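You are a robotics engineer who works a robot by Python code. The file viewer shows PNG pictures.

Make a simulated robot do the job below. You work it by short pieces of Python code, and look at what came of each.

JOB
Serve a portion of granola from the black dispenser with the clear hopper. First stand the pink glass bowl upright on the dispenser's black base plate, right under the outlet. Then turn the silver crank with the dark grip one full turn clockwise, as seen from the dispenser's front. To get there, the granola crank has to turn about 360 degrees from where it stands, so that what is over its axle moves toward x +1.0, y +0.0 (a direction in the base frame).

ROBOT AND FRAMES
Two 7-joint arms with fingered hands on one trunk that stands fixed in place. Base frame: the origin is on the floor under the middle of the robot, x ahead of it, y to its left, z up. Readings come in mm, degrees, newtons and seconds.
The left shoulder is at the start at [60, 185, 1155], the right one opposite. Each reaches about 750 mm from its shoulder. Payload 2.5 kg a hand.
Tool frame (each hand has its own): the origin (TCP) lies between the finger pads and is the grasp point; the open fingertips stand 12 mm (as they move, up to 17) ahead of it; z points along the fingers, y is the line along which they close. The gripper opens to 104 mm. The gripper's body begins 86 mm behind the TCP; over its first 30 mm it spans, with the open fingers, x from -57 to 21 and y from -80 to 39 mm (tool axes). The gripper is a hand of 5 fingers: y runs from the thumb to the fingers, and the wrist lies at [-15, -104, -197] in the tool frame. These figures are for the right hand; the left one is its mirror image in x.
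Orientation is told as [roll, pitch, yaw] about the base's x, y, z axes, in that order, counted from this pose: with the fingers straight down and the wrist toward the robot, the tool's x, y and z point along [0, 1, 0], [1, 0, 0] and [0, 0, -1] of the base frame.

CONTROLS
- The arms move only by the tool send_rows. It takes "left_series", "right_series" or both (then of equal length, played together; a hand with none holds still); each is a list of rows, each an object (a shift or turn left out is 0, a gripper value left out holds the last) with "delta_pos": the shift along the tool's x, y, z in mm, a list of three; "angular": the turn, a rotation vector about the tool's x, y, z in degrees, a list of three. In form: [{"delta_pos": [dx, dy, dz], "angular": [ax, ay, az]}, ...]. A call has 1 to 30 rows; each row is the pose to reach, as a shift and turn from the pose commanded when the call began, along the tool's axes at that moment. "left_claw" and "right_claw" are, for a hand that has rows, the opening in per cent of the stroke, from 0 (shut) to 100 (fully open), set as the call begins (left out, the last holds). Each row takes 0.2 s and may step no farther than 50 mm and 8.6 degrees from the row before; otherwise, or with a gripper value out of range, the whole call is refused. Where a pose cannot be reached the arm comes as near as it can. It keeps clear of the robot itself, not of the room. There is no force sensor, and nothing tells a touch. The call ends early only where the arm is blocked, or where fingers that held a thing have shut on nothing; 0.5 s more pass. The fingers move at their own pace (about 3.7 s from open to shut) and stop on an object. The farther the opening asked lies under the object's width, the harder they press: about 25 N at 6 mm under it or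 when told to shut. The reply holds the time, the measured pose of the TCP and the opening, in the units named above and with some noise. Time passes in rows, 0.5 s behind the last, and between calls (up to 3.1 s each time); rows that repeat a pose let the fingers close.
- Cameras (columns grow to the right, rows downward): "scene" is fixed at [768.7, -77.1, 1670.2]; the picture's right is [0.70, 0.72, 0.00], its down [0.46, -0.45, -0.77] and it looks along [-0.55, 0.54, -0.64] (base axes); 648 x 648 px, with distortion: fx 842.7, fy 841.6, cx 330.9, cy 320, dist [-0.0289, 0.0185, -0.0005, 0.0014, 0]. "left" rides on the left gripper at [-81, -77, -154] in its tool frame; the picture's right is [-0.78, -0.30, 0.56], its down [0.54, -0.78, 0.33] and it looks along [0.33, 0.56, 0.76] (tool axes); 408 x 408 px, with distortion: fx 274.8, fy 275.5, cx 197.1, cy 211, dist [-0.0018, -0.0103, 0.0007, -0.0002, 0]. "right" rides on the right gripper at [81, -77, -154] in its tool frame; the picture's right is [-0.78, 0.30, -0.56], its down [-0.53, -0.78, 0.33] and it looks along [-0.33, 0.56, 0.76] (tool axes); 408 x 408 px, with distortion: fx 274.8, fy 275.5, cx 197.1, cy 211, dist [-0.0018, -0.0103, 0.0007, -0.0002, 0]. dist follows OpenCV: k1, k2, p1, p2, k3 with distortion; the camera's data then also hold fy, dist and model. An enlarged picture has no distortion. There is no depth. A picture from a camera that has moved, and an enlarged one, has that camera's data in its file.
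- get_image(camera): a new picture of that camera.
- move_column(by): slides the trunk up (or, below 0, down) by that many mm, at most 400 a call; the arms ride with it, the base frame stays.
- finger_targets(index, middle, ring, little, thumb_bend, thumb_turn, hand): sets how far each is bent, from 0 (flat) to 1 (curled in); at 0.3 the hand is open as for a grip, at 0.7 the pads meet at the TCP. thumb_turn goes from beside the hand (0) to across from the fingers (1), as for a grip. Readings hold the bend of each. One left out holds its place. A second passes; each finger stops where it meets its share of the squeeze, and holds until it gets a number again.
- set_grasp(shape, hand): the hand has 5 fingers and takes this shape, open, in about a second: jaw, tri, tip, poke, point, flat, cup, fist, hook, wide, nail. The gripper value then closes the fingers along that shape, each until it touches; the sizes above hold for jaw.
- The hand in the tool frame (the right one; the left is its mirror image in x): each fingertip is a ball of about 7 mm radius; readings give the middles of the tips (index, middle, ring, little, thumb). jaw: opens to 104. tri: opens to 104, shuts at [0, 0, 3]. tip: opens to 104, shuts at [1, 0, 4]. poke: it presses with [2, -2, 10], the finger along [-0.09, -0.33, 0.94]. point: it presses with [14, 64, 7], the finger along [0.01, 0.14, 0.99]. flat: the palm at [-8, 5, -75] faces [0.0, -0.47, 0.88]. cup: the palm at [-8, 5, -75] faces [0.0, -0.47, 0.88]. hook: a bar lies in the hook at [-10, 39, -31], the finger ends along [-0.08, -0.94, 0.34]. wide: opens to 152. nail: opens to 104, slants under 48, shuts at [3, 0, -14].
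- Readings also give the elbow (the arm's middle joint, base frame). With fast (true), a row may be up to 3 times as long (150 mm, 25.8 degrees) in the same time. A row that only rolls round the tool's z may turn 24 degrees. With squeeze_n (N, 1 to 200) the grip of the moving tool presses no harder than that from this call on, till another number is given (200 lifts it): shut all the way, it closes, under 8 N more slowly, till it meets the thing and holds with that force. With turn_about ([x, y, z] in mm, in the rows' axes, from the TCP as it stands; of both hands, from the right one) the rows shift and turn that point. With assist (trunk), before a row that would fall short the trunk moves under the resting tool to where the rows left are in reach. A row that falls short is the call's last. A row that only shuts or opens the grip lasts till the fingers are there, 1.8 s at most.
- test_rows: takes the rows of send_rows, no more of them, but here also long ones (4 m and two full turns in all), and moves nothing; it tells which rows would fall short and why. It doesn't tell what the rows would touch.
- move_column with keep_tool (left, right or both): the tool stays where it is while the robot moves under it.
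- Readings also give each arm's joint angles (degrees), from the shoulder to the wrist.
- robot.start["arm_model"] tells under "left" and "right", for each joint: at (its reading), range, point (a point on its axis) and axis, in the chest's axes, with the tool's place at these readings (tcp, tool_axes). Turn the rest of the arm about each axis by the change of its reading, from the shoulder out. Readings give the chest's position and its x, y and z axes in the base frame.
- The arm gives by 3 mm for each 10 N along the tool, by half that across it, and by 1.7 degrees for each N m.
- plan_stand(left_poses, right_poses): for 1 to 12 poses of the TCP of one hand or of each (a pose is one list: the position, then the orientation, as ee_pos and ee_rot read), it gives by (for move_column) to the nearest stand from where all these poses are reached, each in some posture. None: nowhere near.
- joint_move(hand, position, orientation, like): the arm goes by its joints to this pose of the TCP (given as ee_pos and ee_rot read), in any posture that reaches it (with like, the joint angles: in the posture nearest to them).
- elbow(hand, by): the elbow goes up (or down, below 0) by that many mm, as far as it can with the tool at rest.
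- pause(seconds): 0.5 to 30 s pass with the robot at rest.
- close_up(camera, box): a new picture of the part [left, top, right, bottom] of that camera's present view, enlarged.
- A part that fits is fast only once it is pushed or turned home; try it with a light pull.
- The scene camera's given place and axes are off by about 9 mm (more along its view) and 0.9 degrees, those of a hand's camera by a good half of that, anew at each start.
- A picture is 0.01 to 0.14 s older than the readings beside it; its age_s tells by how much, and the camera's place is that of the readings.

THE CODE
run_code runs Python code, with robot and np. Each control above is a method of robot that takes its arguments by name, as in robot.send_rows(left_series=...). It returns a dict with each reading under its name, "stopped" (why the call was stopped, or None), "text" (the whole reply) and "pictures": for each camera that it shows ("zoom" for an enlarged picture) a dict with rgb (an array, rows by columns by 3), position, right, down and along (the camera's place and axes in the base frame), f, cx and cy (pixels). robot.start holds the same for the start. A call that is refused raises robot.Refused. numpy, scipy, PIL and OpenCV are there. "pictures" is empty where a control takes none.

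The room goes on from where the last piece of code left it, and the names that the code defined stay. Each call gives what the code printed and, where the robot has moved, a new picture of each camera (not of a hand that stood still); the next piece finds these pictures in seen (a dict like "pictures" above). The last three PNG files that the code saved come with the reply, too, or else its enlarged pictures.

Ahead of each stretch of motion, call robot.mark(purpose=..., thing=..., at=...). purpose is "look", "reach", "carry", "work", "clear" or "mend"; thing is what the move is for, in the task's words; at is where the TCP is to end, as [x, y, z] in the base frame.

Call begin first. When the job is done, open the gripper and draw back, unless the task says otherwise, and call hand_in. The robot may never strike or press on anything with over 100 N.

Request:
begin()

```text
The code runs in /workdir/runs/start0.
time: 0.0
left_ee_pos: [286.5, 406.2, 1188.9]
left_ee_rot: [-0.1, 0.1, 0.2]
left_opening: 103.9
left_shape: jaw
left_bend: [0.3, 0.3, 0.3, 0.3, 0.3, 0.97]
left_fingertips: [[-6.3, 57.6, 3.2], [11.1, 59.4, 3.4], [27.7, 59.8, 0.5], [43.4, 57.4, -18.4], [0.1, -59.4, 2.3]]
left_joint angles: [66.5, 105.7, -16.9, 105.5, 106.9, -99.0, 10.5]
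left_elbow: [4.3, 447.5, 1196.9]
right_ee_pos: [411.7, 3.6, 1263.8]
right_ee_rot: [-0.1, 0.1, 0.0]
right_opening: 103.9
right_shape: jaw
right_bend: [0.3, 0.3, 0.3, 0.3, 0.3, 0.97]
right_fingertips: [[6.4, 57.7, 3.7], [-10.5, 59.1, 3.8], [-27.6, 59.3, 0.4], [-43.3, 57.0, -18.5], [-0.7, -58.2, 1.6]]
right_joint angles: [139.6, 14.9, -87.4, 79.7, -79.0, 97.8, -114.1]
right_elbow: [231.9, -235.1, 1358.3]
trunk travel left (down, up): [-710.0, 140.0]
chest position: [3.5, 1.0, 1155.9]
chest axes: [[1.0, 0.0, -0.0023], [0.0, 1.0, -0.002], [0.0023, 0.002, 1.0]]
at 0 s; pictures: scene, right, left
```

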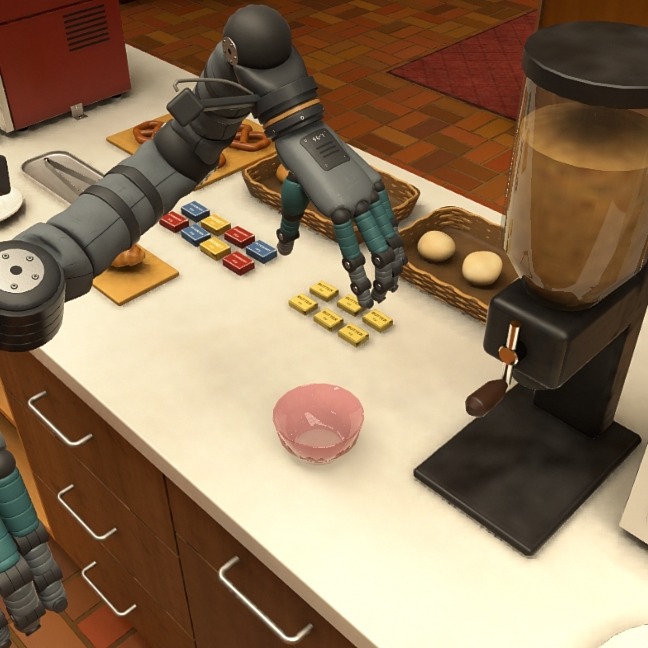

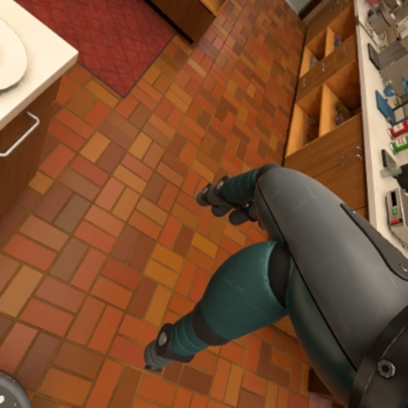

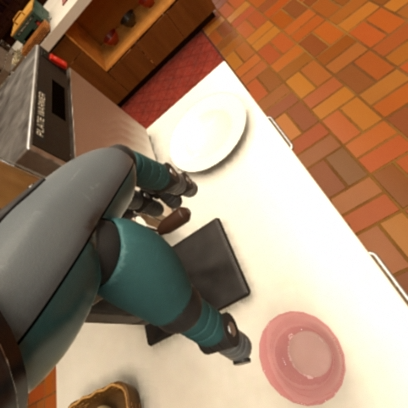

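```python
import numpy as np, json
from PIL import Image
print(robot.start.keys())
for k,v in robot.start['pictures'].items():
    print(k,{a:(b if a!='rgb' else b.shape) for a,b in v.items()})
print(robot.start['arm_model'])
S0=robot.start['pictures']
z1=robot.close_up(camera='scene',box=[255,360,385,490])
z2=robot.close_up(camera='scene',box=[440,290,590,440])
z3=robot.close_up(camera='scene',box=[400,330,648,578])
for i,z in enumerate((z1,z2,z3)):
    p=z['pictures']['zoom']; print({a:(b if a!='rgb' else b.shape) for a,b in p.items()})
```

```text
dict_keys(['stopped', 'text', 'time', 'left_ee_pos', 'left_ee_rot', 'left_opening', 'left_shape', 'left_bend', 'left_fingertips', 'left_joint angles', 'left_elbow', 'right_ee_pos', 'right_ee_rot', 'right_opening', 'right_shape', 'right_bend', 'right_fingertips', 'right_joint angles', 'right_elbow', 'trunk travel left (down, up)', 'chest position', 'chest axes', 'pictures', 'arm_model'])
scene {'position': array([ 768.7,  -77.1, 1670.2]), 'right': array([0.6988, 0.7153, 0.    ]), 'down': array([ 0.4598, -0.4492, -0.7661]), 'along': array([-0.548 ,  0.5353, -0.6428]), 'f': 842.7, 'cx': 330.9, 'cy': 320.0, 'fy': 841.6, 'dist': array([-0.0289,  0.0185, -0.0005,  0.0014,  0.    ]), 'model': 'radial', 'age_s': 0.115, 'rgb': (648, 648, 3)}
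right {'position': array([ 336.2,   86.3, 1417.2]), 'right': array([ 0.2966, -0.7758,  0.557 ]), 'down': array([-0.7772, -0.535 , -0.3311]), 'along': array([ 0.5549, -0.3347, -0.7616]), 'f': 274.8, 'cx': 197.1, 'cy': 211.0, 'fy': 275.5, 'dist': array([-0.0018, -0.0103,  0.0007, -0.0002,  0.    ]), 'model': 'radial', 'age_s': 0.122, 'rgb': (408, 408, 3)}
left {'position': array([ 210.1,  324.2, 1340.4]), 'right': array([-0.2961, -0.7768, -0.5558]), 'down': array([-0.7761,  0.5349, -0.3341]), 'along': array([ 0.5568,  0.3323, -0.7613]), 'f': 274.8, 'cx': 197.1, 'cy': 211.0, 'fy': 275.5, 'dist': array([-0.0018, -0.0103,  0.0007, -0.0002,  0.    ]), 'model': 'radial', 'age_s': 0.126, 'rgb': (408, 408, 3)}
{'left': {'at': [66.52, 105.73, -16.9, 105.5, 106.93, -98.95, 10.51], 'range': [[-66.0, 170.0], [-23.0, 147.0], [-147.0, 147.0], [2.0, 144.0], [-164.0, 164.0], [-115.0, 115.0], [-172.0, 172.0]], 'point': [[57.4, 122.5, 0.3], [57.4, 182.7, 0.5], [37.2, 260.6, 9.3], [2.9, 444.0, 45.4], [57.0, 448.1, 109.5], [174.8, 416.4, 232.8], [208.0, 416.5, 188.9]], 'axis': [[0.0, -1.0, -0.002], [0.3963, -0.0019, 0.9181], [0.2489, -0.9623, -0.1094], [0.7303, 0.2607, -0.6314], [-0.6795, 0.1827, -0.7105], [-0.1458, -0.9828, -0.1133], [-0.6045, -0.0021, 0.7966]], 'slides': [False, False, False, False, False, False, False], 'tcp': [279.9, 401.9, 35.8], 'tool_axes': [[0.0006, 1.0, 0.0031], [1.0, -0.0006, 0.0034], [0.0034, 0.0031, -1.0]]}, 'right': {'at': [139.64, 14.94, -87.38, 79.72, -78.99, 97.81, -114.14], 'range': [[-66.0, 170.0], [-23.0, 147.0], [-147.0, 147.0], [2.0, 144.0], [-164.0, 164.0], [-115.0, 115.0], [-172.0, 172.0]], 'point': [[57.4, -127.1, -0.2], [57.4, -187.3, -0.3], [107.9, -208.4, 59.4], [228.5, -238.1, 203.3], [260.0, -173.0, 246.0], [301.7, -16.4, 307.8], [335.0, -16.2, 263.9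]], 'axis': [[0.0, -1.0, -0.002], [0.7634, 0.0013, -0.6459], [0.624, -0.2594, 0.7371], [-0.7702, -0.0455, 0.6361], [0.2407, 0.903, 0.356], [-0.7268, 0.4107, -0.5504], [0.6046, 0.0024, -0.7966]], 'slides': [False, False, False, False, False, False, False], 'tcp': [406.8, -0.8, 110.9], 'tool_axes': [[0.0001, 1.0, 0.003], [1.0, -0.0001, 0.0034], [0.0034, 0.003, -1.0]]}}
{'position': array([ 768.7,  -77.1, 1670.2]), 'right': array([0.6988, 0.7153, 0.    ]), 'down': array([ 0.4598, -0.4492, -0.7661]), 'along': array([-0.548 ,  0.5353, -0.6428]), 'f': 4184.4, 'cx': 378.5, 'cy': -199.0, 'age_s': 0.115, 'rgb': (648, 648, 3)}
{'position': array([ 768.7,  -77.1, 1670.2]), 'right': array([0.6988, 0.7153, 0.    ]), 'down': array([ 0.4598, -0.4492, -0.7661]), 'along': array([-0.548 ,  0.5353, -0.6428]), 'f': 3627.7, 'cx': -469.7, 'cy': 129.2, 'age_s': 0.115, 'rgb': (648, 648, 3)}
{'position': array([ 768.7,  -77.1, 1670.2]), 'right': array([0.6988, 0.7153, 0.    ]), 'down': array([ 0.4598, -0.4492, -0.7661]), 'along': array([-0.548 ,  0.5353, -0.6428]), 'f': 2186.4, 'cx': -178.9, 'cy': -26.1, 'age_s': 0.115, 'rgb': (648, 648, 3)}
at 0 s; pictures: 002_zoom.png, 003_zoom.png, 004_zoom.png
```

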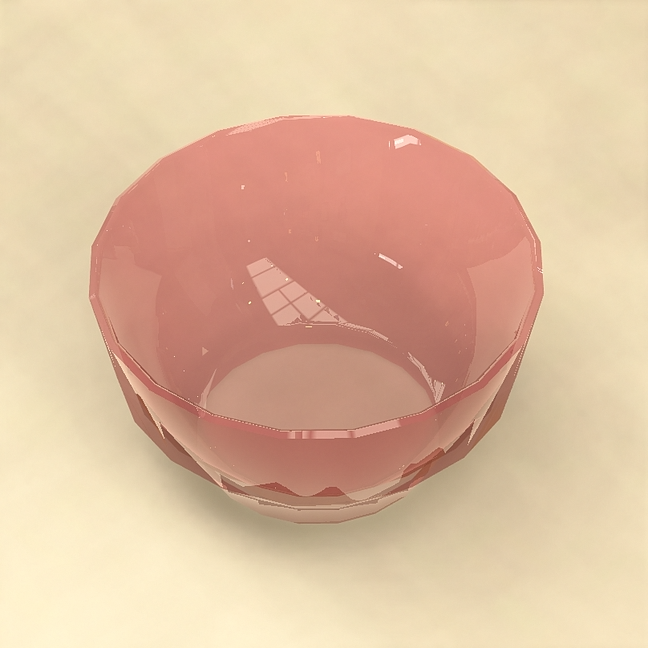

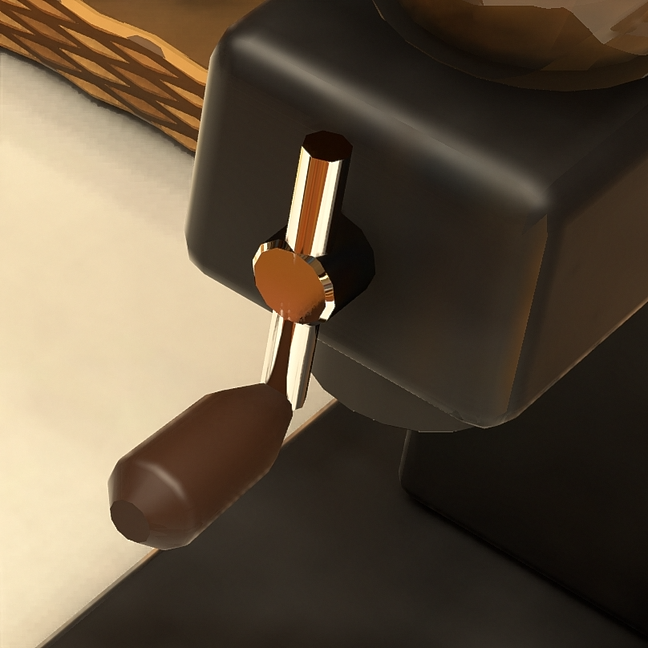

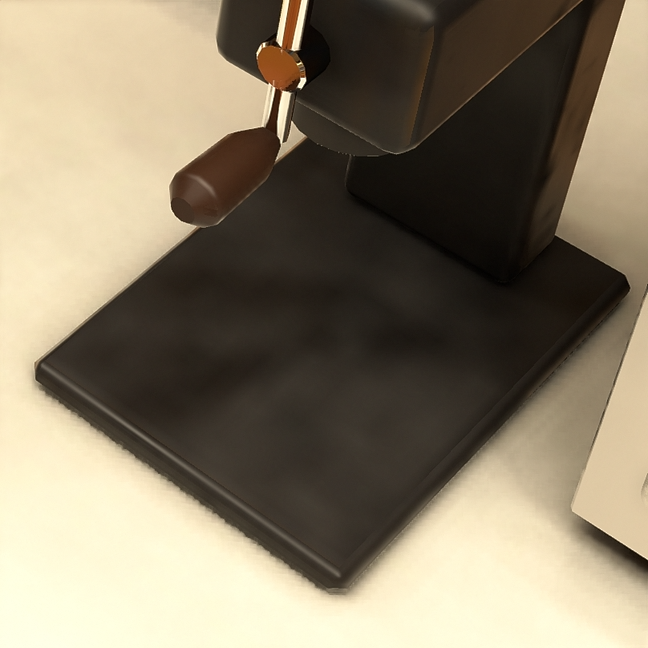

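```python
Z1,Z2,Z3=[z['pictures']['zoom'] for z in (z1,z2,z3)]
L1=robot.close_up(camera='left',box=[248,298,358,408])['pictures']['zoom']
L2=robot.close_up(camera='left',box=[130,180,230,280])['pictures']['zoom']
L3=robot.close_up(camera='left',box=[80,180,280,380])['pictures']['zoom']
for p in (L1,L2,L3): print({a:(b if a!='rgb' else b.shape) for a,b in p.items()})
```

```text
{'position': array([ 210.1,  324.2, 1340.4]), 'right': array([-0.2961, -0.7768, -0.5558]), 'down': array([-0.7761,  0.5349, -0.3341]), 'along': array([ 0.5568,  0.3323, -0.7613]), 'f': 1006.5, 'cx': -186.6, 'cy': -317.7, 'age_s': 0.126, 'rgb': (408, 408, 3)}
{'position': array([ 210.1,  324.2, 1340.4]), 'right': array([-0.2961, -0.7768, -0.5558]), 'down': array([-0.7761,  0.5349, -0.3341]), 'along': array([ 0.5568,  0.3323, -0.7613]), 'f': 1120.6, 'cx': 273.5, 'cy': 126.7, 'age_s': 0.126, 'rgb': (408, 408, 3)}
{'position': array([ 210.1,  324.2, 1340.4]), 'right': array([-0.2961, -0.7768, -0.5558]), 'down': array([-0.7761,  0.5349, -0.3341]), 'along': array([ 0.5568,  0.3323, -0.7613]), 'f': 559.2, 'cx': 238.8, 'cy': 63.5, 'age_s': 0.126, 'rgb': (408, 408, 3)}
at 0 s; pictures: 005_zoom.png, 006_zoom.png, 007_zoom.png
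```

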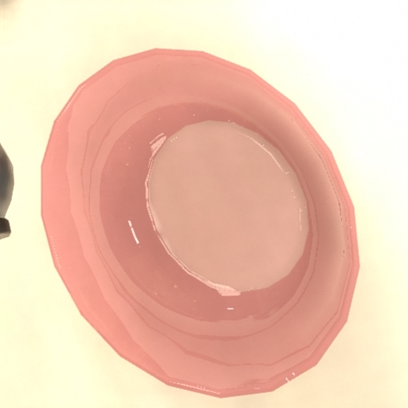

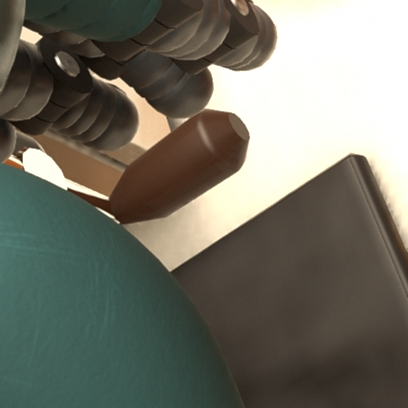

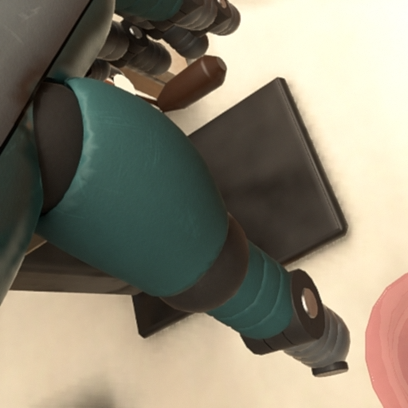

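```python
import cv2
from scipy.optimize import least_squares
from scipy.spatial.transform import Rotation as Rot
np.set_printoptions(precision=1,suppress=True,linewidth=160)
def ray(p,u,v):
    if 'dist' in p:
        K=np.array([[p['f'],0,p['cx']],[0,p['fy'],p['cy']],[0,0,1]])
        x,y=cv2.undistortPoints(np.array([[[u,v]]],float),K,np.array(p['dist']))[0,0]
    else: x,y=(u-p['cx'])/p['f'],(v-p['cy'])/p['f']
    d=x*p['right']+y*p['down']+p['along']; return p['position'],d/np.linalg.norm(d)
def proj(p,X):
    X=np.atleast_2d(X)-p['position']
    c=np.stack([X@p['right'],X@p['down'],X@p['along']],1)
    if 'dist' in p:
        K=np.array([[p['f'],0,p['cx']],[0,p['fy'],p['cy']],[0,0,1]])
        return cv2.projectPoints(c,np.zeros(3),np.zeros(3),K,np.array(p['dist']))[0][:,0]
    return np.stack([c[:,0]/c[:,2]*p['f']+p['cx'],c[:,1]/c[:,2]*p['f']+p['cy']],1)
def tri(*obs):
    A=np.zeros((3,3));b=np.zeros(3);rs=[ray(*o) for o in obs]
    for o,d in rs:
        M=np.eye(3)-np.outer(d,d);A+=M;b+=M@o
    X=np.linalg.solve(A,b)
    return X,[round(np.linalg.norm(np.cross(X-o,d)),1) for o,d in rs]
def onz(p,u,v,z,ax=2):
    o,d=ray(p,u,v);return o+d*(z-o[ax])/d[ax]
print('grip end',tri((Z2,128,521),(L2,239,126)))
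print('plate FR',tri((Z3,337,583),(L3,280,80)))
print('plate FL',tri((Z3,37,367),(L3,343,231)))
print('hub',tri((Z2,290,283),(L2,45,170)))
print('bowl rim c',tri((Z1,316,276),(L1,200,221)))
```

```text
grip end (array([ 434.5,  459.7, 1038.6]), [np.float64(8.3), np.float64(8.3)])
plate FR (array([522. , 495.6, 837.8]), [np.float64(8.6), np.float64(8.6)])
plate FL (array([346.3, 495.9, 835.6]), [np.float64(10.2), np.float64(10.2)])
hub (array([ 433.8,  513.9, 1082.3]), [np.float64(8.0), np.float64(8.0)])
bowl rim c (array([218.1, 447.1, 873.7]), [np.float64(7.1), np.float64(7.1)])
at 0 s; pictures: none, as the robot has not moved
```

```python
from PIL import ImageDraw
R0=np.array([[0,1,0],[1,0,0],[0,0,-1]],float).T
def rpy2R(r): return Rot.from_euler('xyz',r,degrees=True).as_matrix()@R0
def R2rpy(R): return Rot.from_matrix(R@R0.T).as_euler('xyz',degrees=True)
st=robot.start
def tips(st,h): return np.array(st[h+'_ee_pos'])+np.array(st[h+'_fingertips'])@rpy2R(st[h+'_ee_rot']).T
def overlay(p,pts,name,rad=None,scale=1):
    im=Image.fromarray(p['rgb']).resize((p['rgb'].shape[1]*scale,p['rgb'].shape[0]*scale),Image.LANCZOS);d=ImageDraw.Draw(im)
    pts=np.atleast_2d(pts)
    for X,(u,v) in zip(pts,proj(p,pts)):
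        u=(u+.5)*scale-.5;v=(v+.5)*scale-.5
        r=1.5 if rad is None else rad*p['f']*scale/((X-p['position'])@p['along'])
        d.ellipse([u-r,v-r,u+r,v+r],outline=(0,255,255))
    im.save(name)
A=robot.close_up(camera='scene',box=[265,175,415,325])['pictures']['zoom']
B=robot.close_up(camera='scene',box=[0,538,110,648])['pictures']['zoom']
C=robot.close_up(camera='left',box=[90,160,300,370])['pictures']['zoom']
overlay(A,tips(st,'left'),'a.png',7);overlay(B,tips(st,'right'),'b.png',7);overlay(C,tips(st,'left'),'c.png',7,2)
print(tips(st,'left'),proj(A,tips(st,'left')),proj(B,tips(st,'right')),proj(C,tips(st,'left')))
```

```text
[[ 344.1  400.1 1185.6]
 [ 345.9  417.5 1185.4]
 [ 346.2  434.1 1188.2]
 [ 343.8  449.8 1207.1]
 [ 227.1  406.1 1186.7]] [[487.7 452.1]
 [547.  423.2]
 [598.8 382.6]
 [642.5 280.7]
 [147.3 225.1]] [[ 423.5  144.2]
 [ 275.2  260.9]
 [ 103.3  354.9]
 [-121.9  331.6]
 [-199.2 -485. ]] [[177.1  70.7]
 [145.   90.6]
 [111.9 108.6]
 [ 53.5 118.8]
 [266.1 383.3]]
at 0 s; pictures: a.png, b.png, c.png
```

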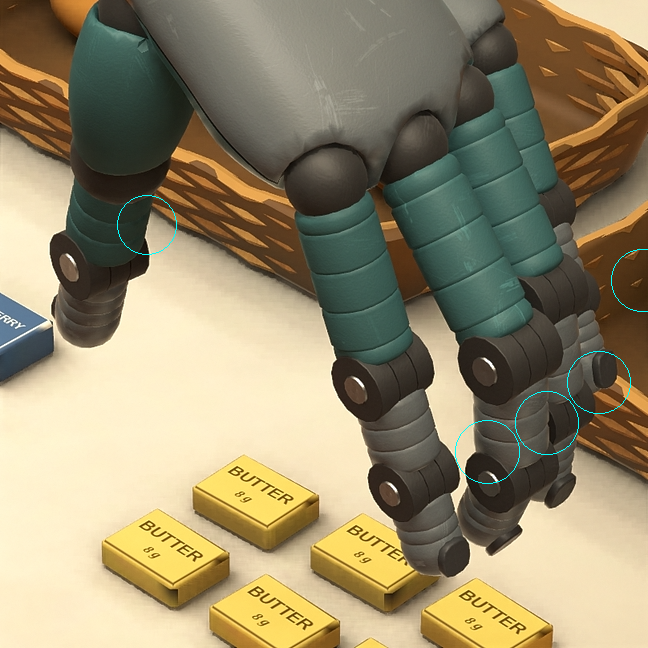

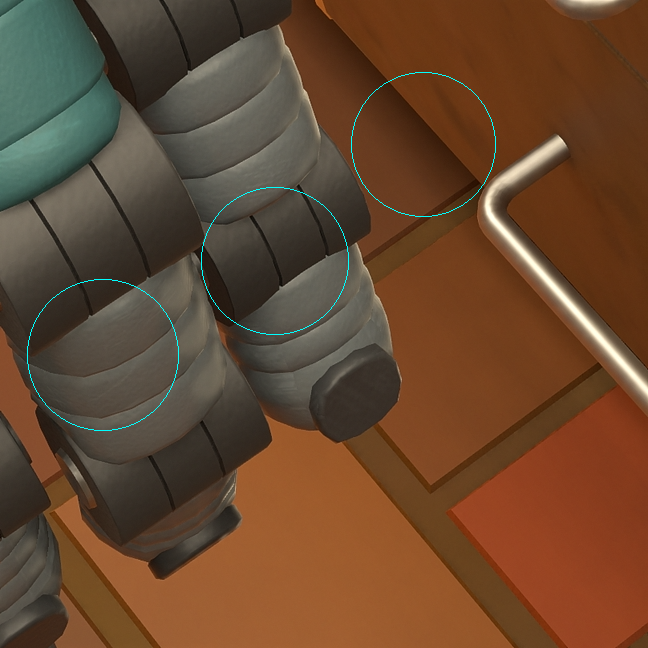

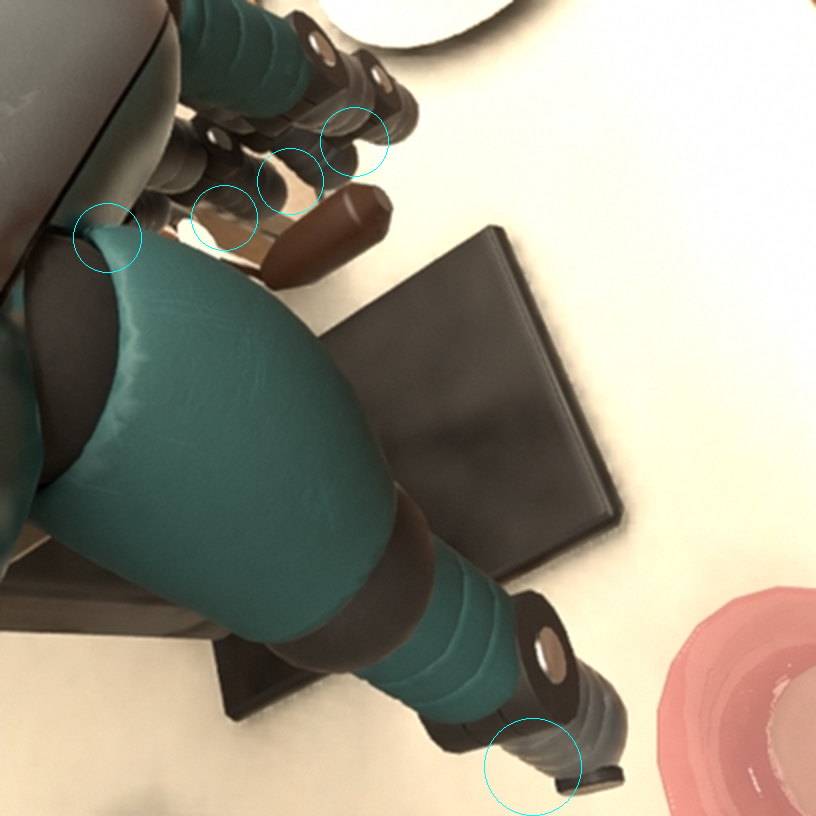

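```python
def zoom(cam,box): return robot.close_up(camera=cam,box=[int(b) for b in box])['pictures']['zoom']
def grid(p,name,scale=1,step=50,gain=1.0,gamma=1.0,circ=()):
    a=(np.clip((p['rgb']/255.)**gamma*gain,0,1)*255).astype(np.uint8)
    im=Image.fromarray(a).resize((a.shape[1]*scale,a.shape[0]*scale),Image.LANCZOS);d=ImageDraw.Draw(im)
    for i in range(0,a.shape[1],step):
        d.text((i*scale+2,0),str(i),fill=(0,255,0));d.text((0,i*scale+2),str(i),fill=(0,255,0))
        for j in range(0,a.shape[0],step):
            x=(i+.5)*scale-.5;y=(j+.5)*scale-.5
            d.line([x-3,y,x+3,y],fill=(0,255,0));d.line([x,y-3,x,y+3],fill=(0,255,0))
    for u,v,r in circ:
        u=(u+.5)*scale-.5;v=(v+.5)*scale-.5;r*=scale
        d.ellipse([u-r,v-r,u+r,v+r],outline=(0,255,255))
    im.save(name)
grid(A,'a.png',2,gamma=.7,circ=[(432,544,31),(491,516,31),(545,474,31),(586,366,31),(86,318,29.5)])
grid(B,'b.png',1,gamma=.7,circ=[(315,358,72),(166,490,73)])
grid(C,'c.png',3,gamma=.7,circ=[(192,54,17),(162,78,16.5),(127,95,16.5),(289,364,24)])
```

```text
at 0 s; pictures: a.png, b.png, c.png
```

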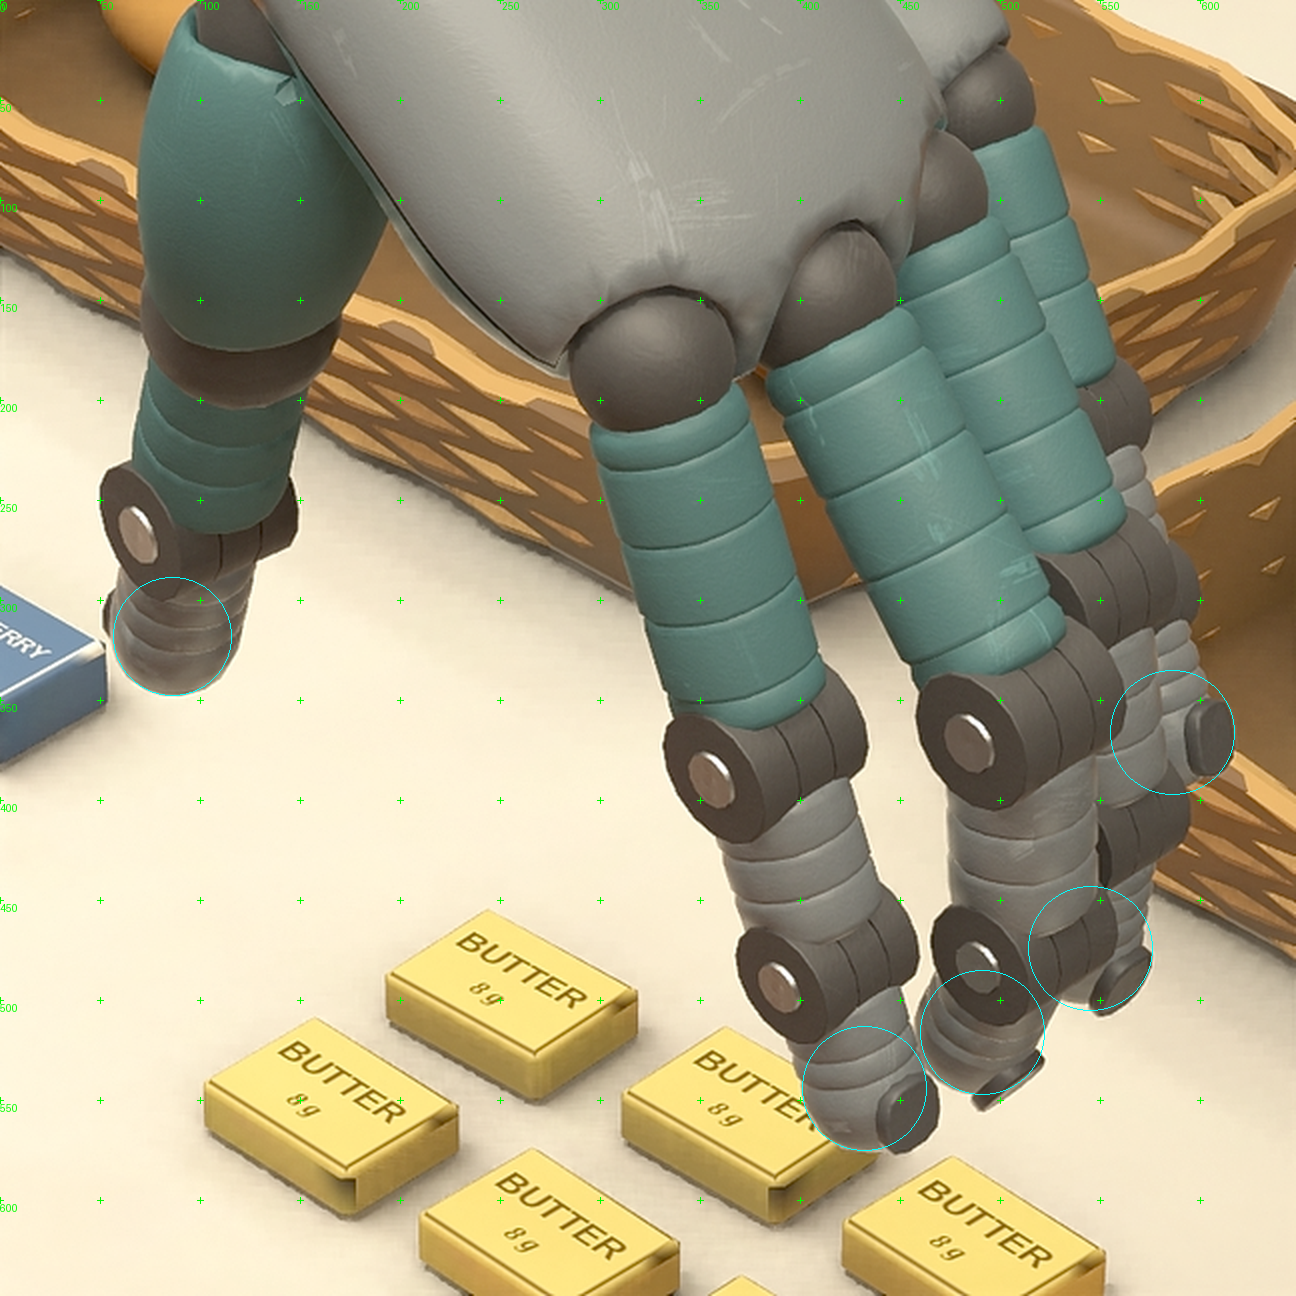

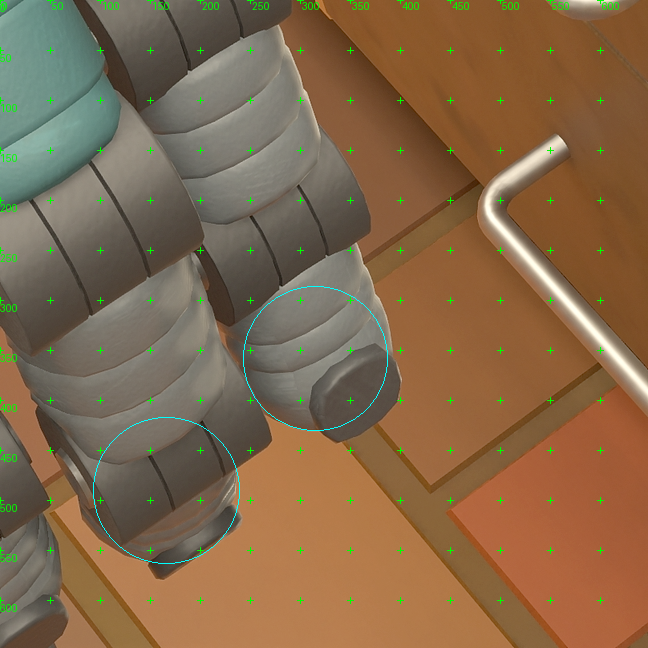

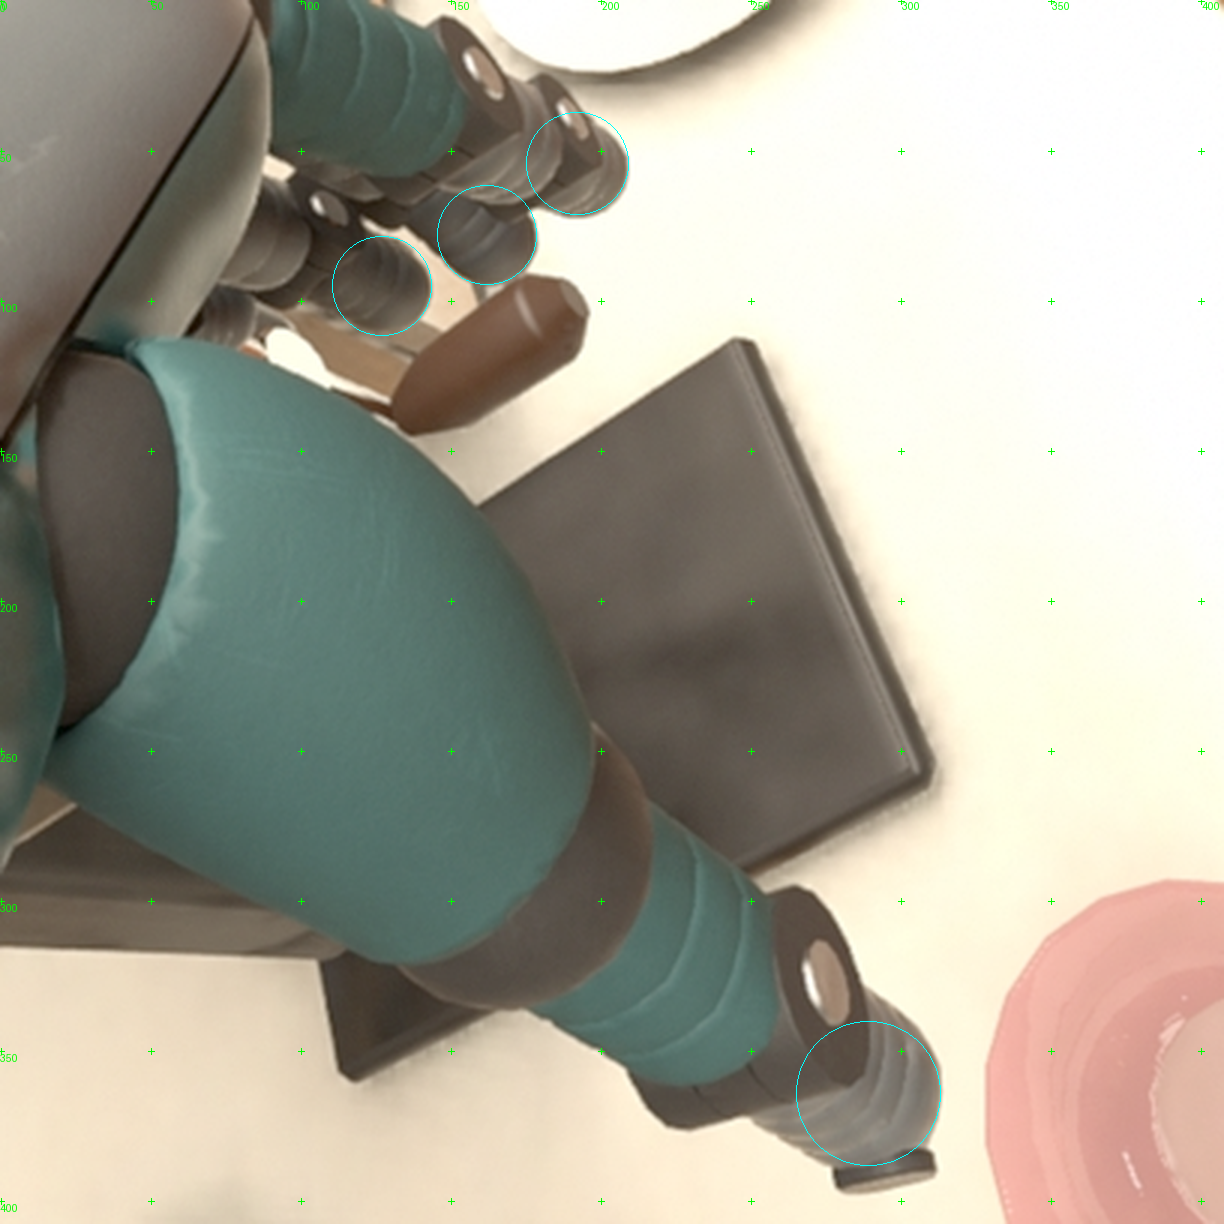

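```python
def pink_contour(p):
    a=p['rgb'].astype(float);m=((a[...,0]-a[...,1])/(a[...,0]+1)>0.15).astype(np.uint8)
    m=cv2.morphologyEx(m,cv2.MORPH_CLOSE,np.ones((5,5),np.uint8))
    cs,_=cv2.findContours(m,cv2.RETR_EXTERNAL,cv2.CHAIN_APPROX_NONE);return max(cs,key=cv2.contourArea)[:,0].astype(float)
cZ=pink_contour(Z1);cL=pink_contour(L1)
rimZ=np.vstack([cZ[cZ[:,1]<295][::25],[[110,350],[152,393],[215,424],[289,438],[356,438],[430,420],[490,388],[528,341]]]);rimL=cL[::30]
for p in (Z1,Z2,Z3,A,B,S0['scene']): p['cam']='scene'
for p in (L1,L2,L3,C,S0['left']): p['cam']='left'
def corr(p,x):
    c=x[:6] if p['cam']=='scene' else x[6:12]
    M=np.stack([p['right'],p['down'],p['along']],1)
    M2=M@Rot.from_rotvec(c[3:],degrees=True).as_matrix()
    q=dict(p);q['position']=p['position']+M@c[:3];q['right'],q['down'],q['along']=M2.T;return q
tl,tr=tips(st,'left'),tips(st,'right')
known=[(A,432,544,tl[0]),(A,491,516,tl[1]),(A,544,473,tl[2]),(A,86,318,tl[4]),(B,315,358,tr[0]),(B,166,488,tr[1]),
       (C,192,54.5,tl[0]),(C,162,78,tl[1]),(C,127,95,tl[2]),(C,289,364,tl[4])]
ties={'gripend':[(Z2,128,521),(L2,239,126)],'FR':[(Z3,339,576),(L2,351,157)],'FL':[(Z3,42,364),(C,304,256)]}
def rres(p,u,v,X):
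    o,d=ray(p,u,v);e=np.cross(X-o,d);return [e@p['right'],e@p['down']]
def res(x,show=False):
    r=[*(x[:2]/5),x[2]/9,*(x[3:6]/.55),*(x[6:9]/3.2),*(x[9:12]/.32)]
    for p,u,v,X in known: r+=list(np.array(rres(corr(p,x),u,v,X))/0.7)
    P={}
    for k,obs in ties.items():
        ob=[(corr(p,x),u,v) for p,u,v in obs];X,e=tri(*ob);P[k]=X
        if show: print(k,X,e)
        for o in ob: r+=list(np.array(rres(*o,X))/0.8)
    r.append((P['FR'][2]-P['FL'][2])/1.5)
    for p,pts in ((Z1,rimZ),(L1,rimL)):
        q=corr(p,x)
        r+=[(np.linalg.norm(onz(q,u,v,x[14])[:2]-x[12:14])-x[15])/1.0 for u,v in pts]
    return np.array(r)
sol=least_squares(res,np.r_[np.zeros(12),218,447,880,58]);X0=sol.x
print(np.round(X0,2).tolist());print(res(X0,True));print(np.sqrt(np.diag(np.linalg.inv(sol.jac.T@sol.jac))))
```

```text
[-0.85, -7.99, 8.21, 0.94, 0.96, 0.34, -6.22, 5.56, 0.09, -0.06, -0.08, 0.02, 222.5, 457.35, 905.96, 58.09]
gripend [ 430.2  472.7 1049.6] [np.float64(0.1), np.float64(0.1)]
FR [516.3 508.7 857.3] [np.float64(0.0), np.float64(0.0)]
FL [345.6 508.3 859.2] [np.float64(0.5), np.float64(0.5)]
[-0.2 -1.6  0.9  1.7  1.8  0.6 -1.9  1.7  0.  -0.2 -0.2  0.1  0.5  0.  -0.1 -0.1  0.4  0.3 -0.7 -0.2  0.1 -0.2 -0.5  0.4  1.2 -0.5 -0.7  0.9  0.1 -0.1 -0.2
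  0.2  0.1  0.1  0.   0.1 -0.  -0.  -0.  -0.1 -0.3 -0.5  0.  -0.6 -1.3  0.2 -0.4 -0.2  0.1 -0.3  0.4 -0.1  0.4 -0.2  0.1 -0.2 -0.2 -0.4  0.  -0.3  0.1  0.1
  0.2  0.1  0.3 -0.3 -0.  -0.1 -0.3  0.2  0.2 -0.3 -0.9 -0.4  0.1  1.   0.4  0.6 -0.  -0.1 -0.3 -0.   0.2 -0.4  0.2 -0.2 -0.2  0.4  0.  -0.   0.3 -0.1  0.2
 -0.  -0.1  0.3 -0.1 -0.   0.1  0.  -0.1 -0.3  0.1 -0.1  0.3  0.  -0.2  0.2 -0.1]
[2.2 2.2 1.9 0.2 0.2 0.2 0.8 1.  1.1 0.2 0.2 0.2 1.3 1.4 1.9 0.3]
at 0 s; pictures: none, as the robot has not moved
```

```python
def zoom(cam,box):
    p=robot.close_up(camera=cam,box=[int(b) for b in box])['pictures']['zoom'];p['cam']=cam;return p
Z4=zoom('scene',[458,315,566,423]);Z5=zoom('scene',[338,10,648,320]);
grid(Z4,'a.png',2,gamma=.55);grid(Z5,'b.png',2,gamma=.7);grid(Z3,'c.png',2,gamma=.55)
```

```text
at 0 s; pictures: a.png, b.png, c.png
```

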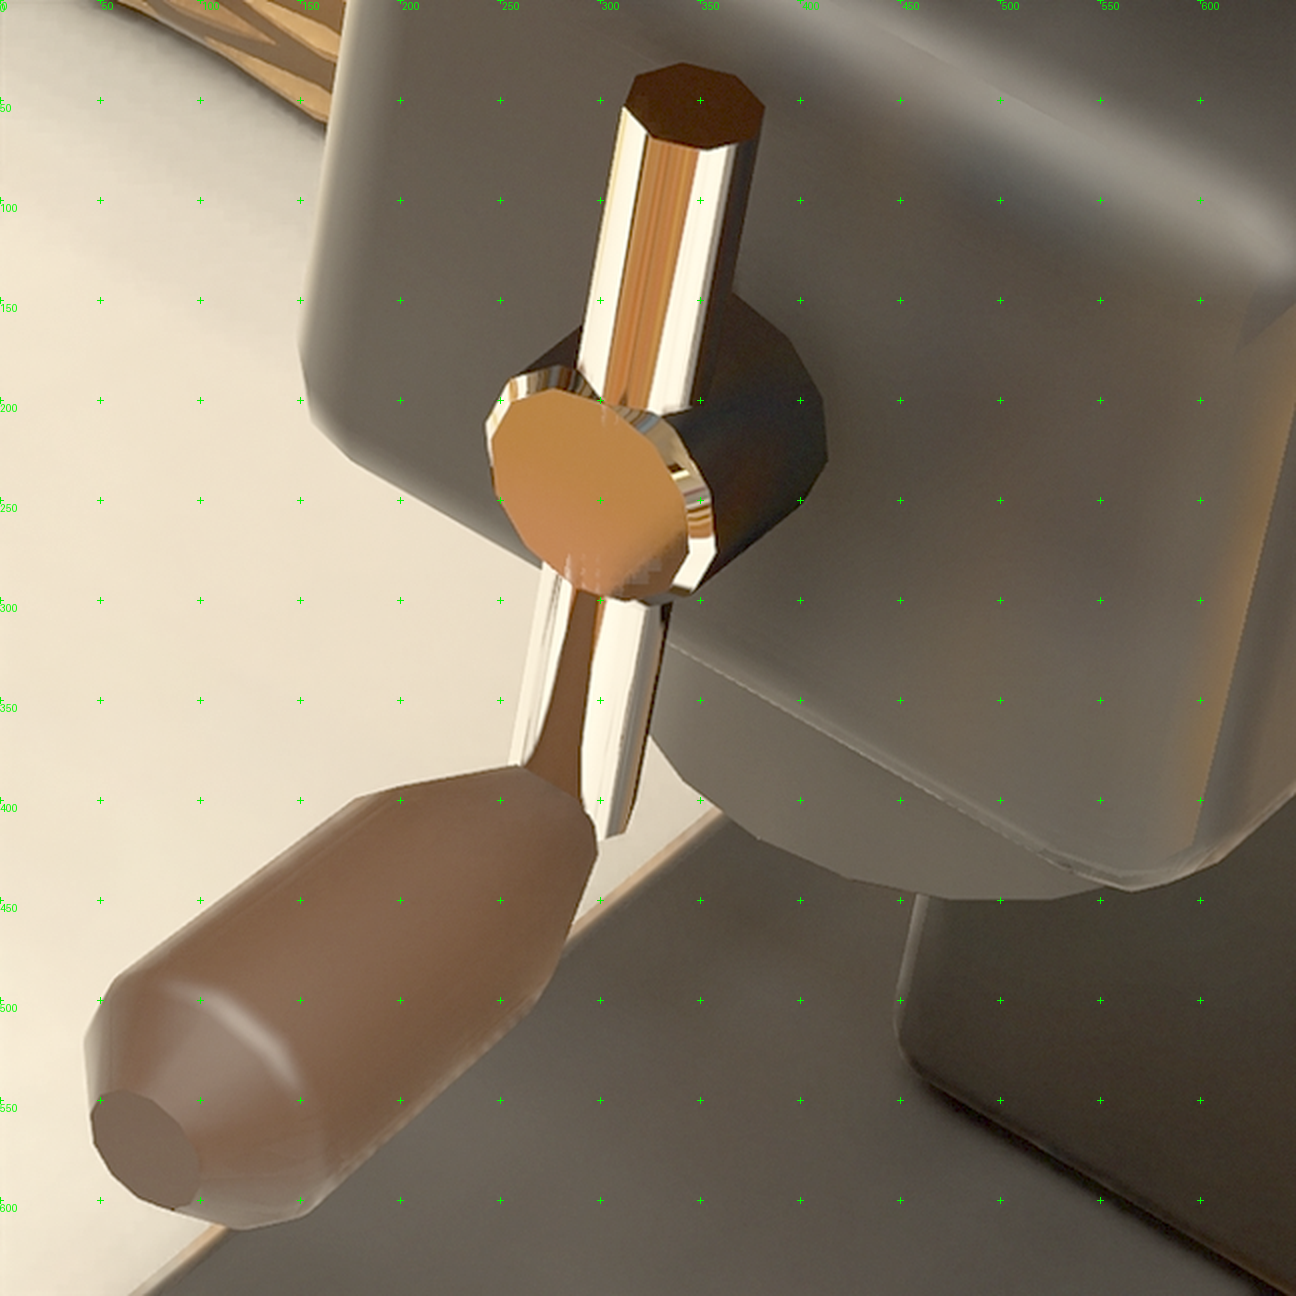

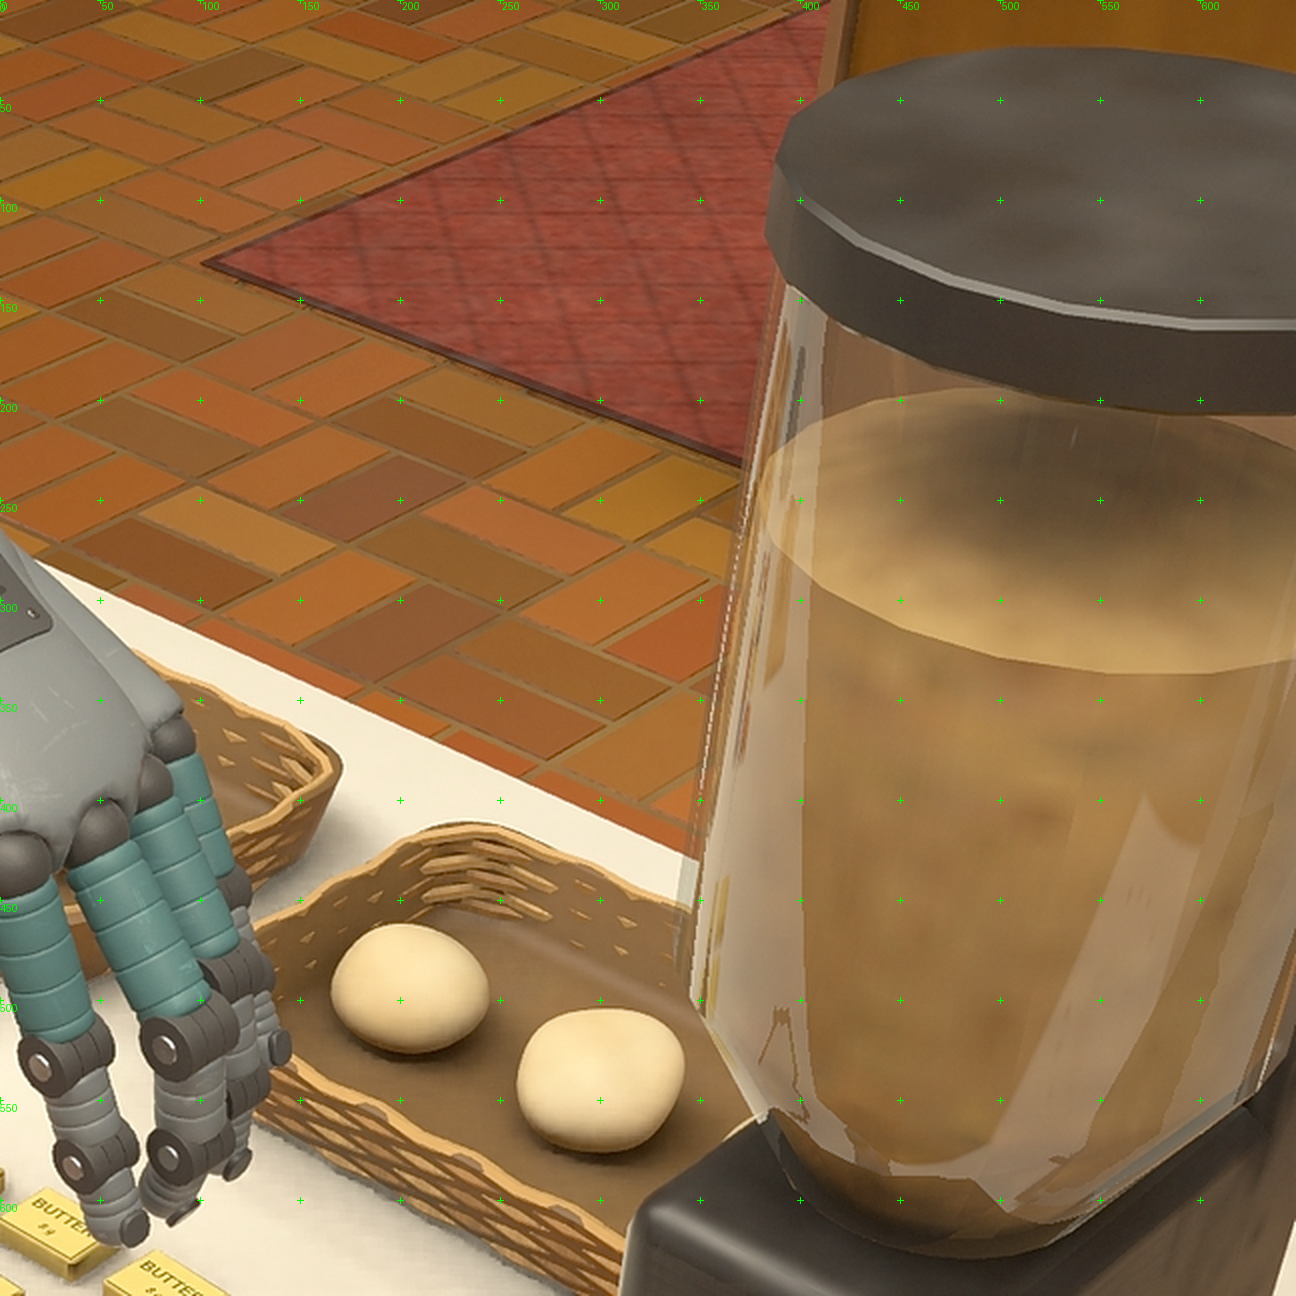

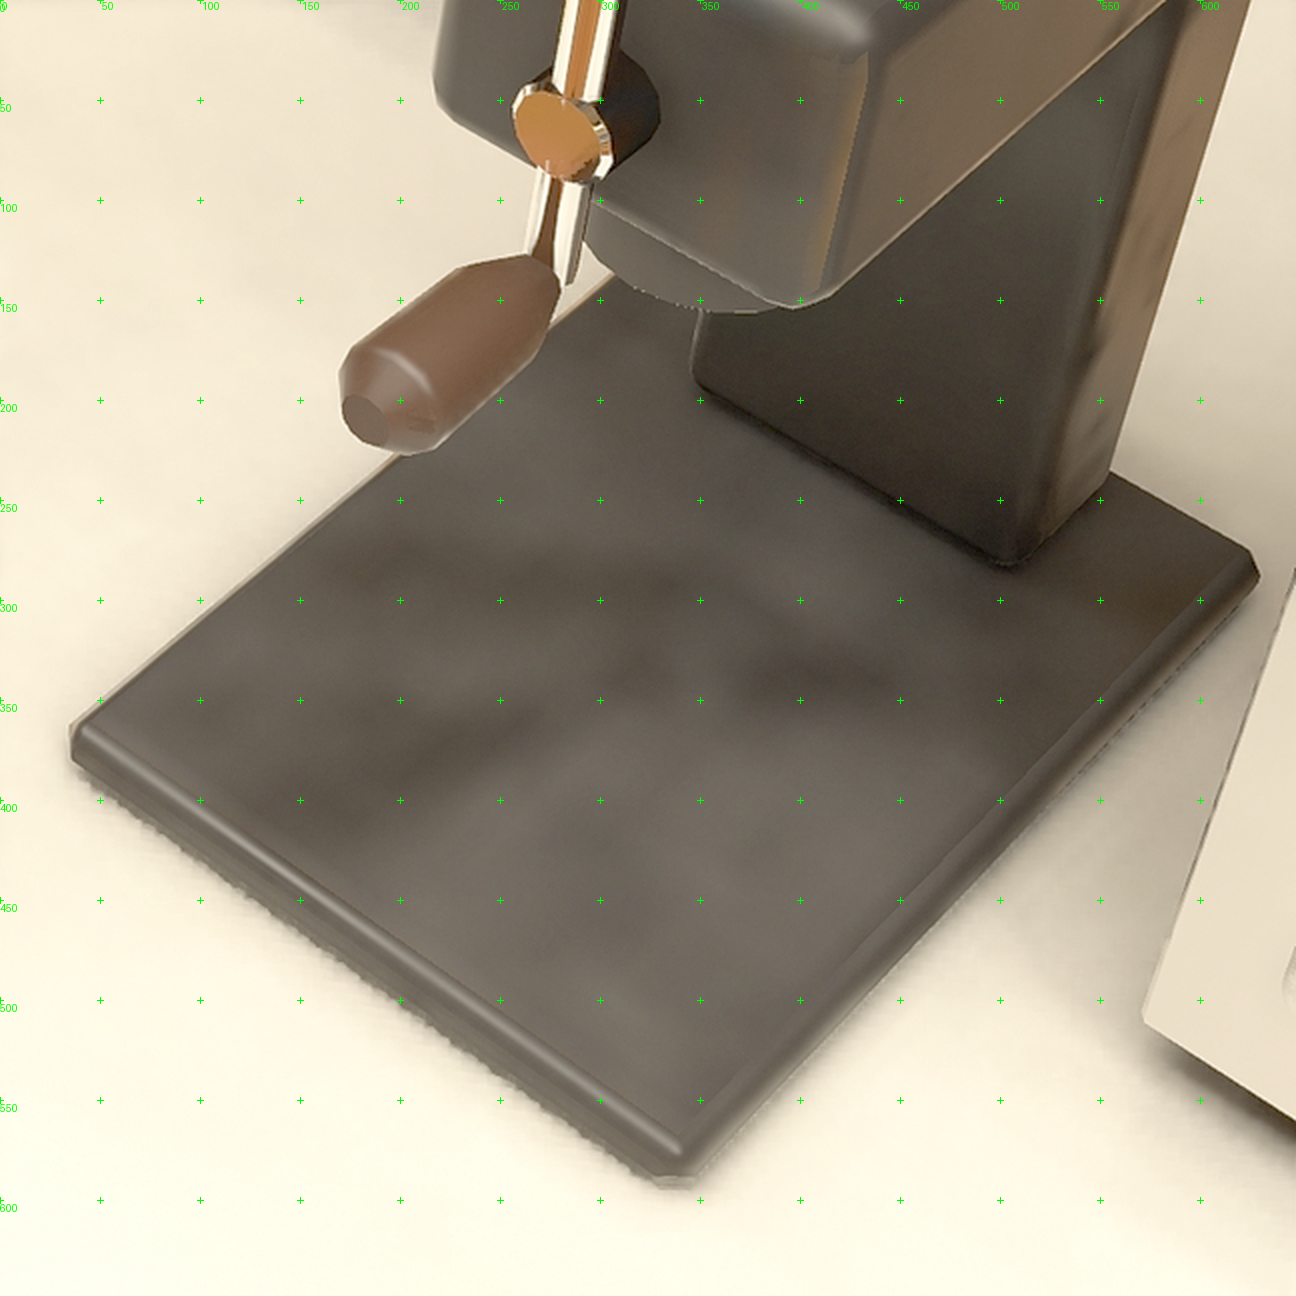

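```python
c3,c4,c5,c1,c2=[corr(p,X0) for p in (Z3,Z4,Z5,Z1,Z2)];cS=corr(S0['scene'],X0)
xm=430.7
print('plate',[onz(c3,u,v,858) for u,v in [(42,362),(340,574),(624,277)]])
print('column',[onz(c3,u,v,858) for u,v in [(343,188),(506,287),(555,237)]])
print('grip end',onz(c4,72,575,xm,0),'hub face',onz(c4,295,246,xm,0),'bar top',onz(c4,347,53,xm,0),'bar bottom',onz(c4,286,398,xm,0),'hub back',onz(c4,357,203,xm,0))
def fitc(p,pts,x0):
    f=lambda x:[np.linalg.norm(onz(p,u,v,x[1])[:2]-[xm,x[0]])-x[2] for u,v in pts]
    s=least_squares(f,x0);return s.x,s.fun
print('lid',fitc(c5,[(388,80),(395,59),(418,42),(460,29),(515,23),(570,24),(640,35),(400,102),(428,123),(474,141),(532,156),(596,163)],[590,1380,80]))
print('outlet',fitc(c4,[(324,367),(341,390),(379,419),(424,439),(475,449),(526,449)],[590,1000,35]))
print('hopper neck',fitc(c5,[(381,560),(388,585),(405,605),(440,622),(480,629),(520,624),(545,613)],[590,1130,45]))
print('counter edge',[onz(cS,u,v,850) for u,v in [(45,357),(200,492),(378,647)]])
for z in (846,848,850,852): print('bowl foot',z,onz(c1,319,522,z),np.linalg.norm(onz(c1,319,522,z)[:2]-X0[12:14]),np.linalg.norm(onz(c1,319,343,z+4)[:2]-X0[12:14]))
print('butter',[onz(cS,u,v,858) for u,v in [(289,300),(355,343),(393,321),(322,281)]])
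print('basket',[onz(cS,u,v,850) for u,v in [(402,277),(485,322)]])
print('housing', [onz(c2,u,v,545,1) for u,v in [(190,262),(495,428),(545,205),(222,35)]])
cl=corr(L1,X0)
pts=np.array([onz(cl,u,v,854) for u,v in [(146,190),(165,140),(215,120),(275,150),(308,220),(290,275),(235,294),(175,255)]]);print(pts,np.linalg.norm(pts[:,:2]-X0[12:14],axis=1))
```

```text
plate [array([344. , 509.6, 858. ]), array([516.2, 509.3, 858. ]), array([516. , 760.8, 858. ])]
column [array([378.9, 713.7, 858. ]), array([477.3, 712.4, 858. ]), array([476.8, 761.1, 858. ])]
grip end [ 430.7  472.8 1049.8] hub face [ 430.7  528.8 1090.6] bar top [ 430.7  534.3 1130.8] bar bottom [ 430.7  535.6 1049.9] hub back [ 430.7  547.8 1088.9]
lid (array([ 618.1, 1391.2,   78. ]), array([ 0. , -0.7, -0.7, -0.5,  0.1,  0.9,  0.1,  0.6,  1.2,  0.1,  0.1, -1.1]))
outlet (array([429.7, 944.8, 224.9]), array([ 4. , -0.8, -4.6, -4.5, -0.5,  6.5]))
hopper neck (array([ 619.4, 1134.8,   44.1]), array([ 0.3, -0.8,  0.4,  0.3,  0. , -0.6,  0.4]))
counter edge [array([-183.8,  293.9,  850. ]), array([175.1, 298. , 850. ]), array([469.9, 300.3, 850. ])]
bowl foot 846 [245.1 435.7 846. ] 31.312682886283408 28.119545022924225
bowl foot 848 [246.3 434.4 848. ] 33.06140996883927 26.217843725087018
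bowl foot 850 [247.6 433.2 850. ] 34.81014830566012 24.316206614303244
bowl foot 852 [248.8 432.  852. ] 36.558896281755 22.414650027280366
butter [array([-23.4, 634.7, 858. ]), array([121.8, 632.7, 858. ]), array([127.2, 711.5, 858. ]), array([-22.5, 707.2, 858. ])]
basket [array([ 55. , 816.4, 850. ]), array([223. , 818.2, 850. ])]
housing [array([ 392.7,  545. , 1064.5]), array([ 482.8,  545. , 1067.3]), array([ 482. ,  545. , 1137.1]), array([ 391.5,  545. , 1136.6])]
[[237.  484.3 854. ]
 [251.7 466.9 854. ]
 [251.2 443.1 854. ]
 [232.6 426.4 854. ]
 [206.1 427.9 854. ]
 [191.3 444.5 854. ]
 [191.6 468.2 854. ]
 [211.2 484.5 854. ]] [30.6 30.8 32.  32.6 33.7 33.7 32.8 29.4]
at 0 s; pictures: none, as the robot has not moved
```

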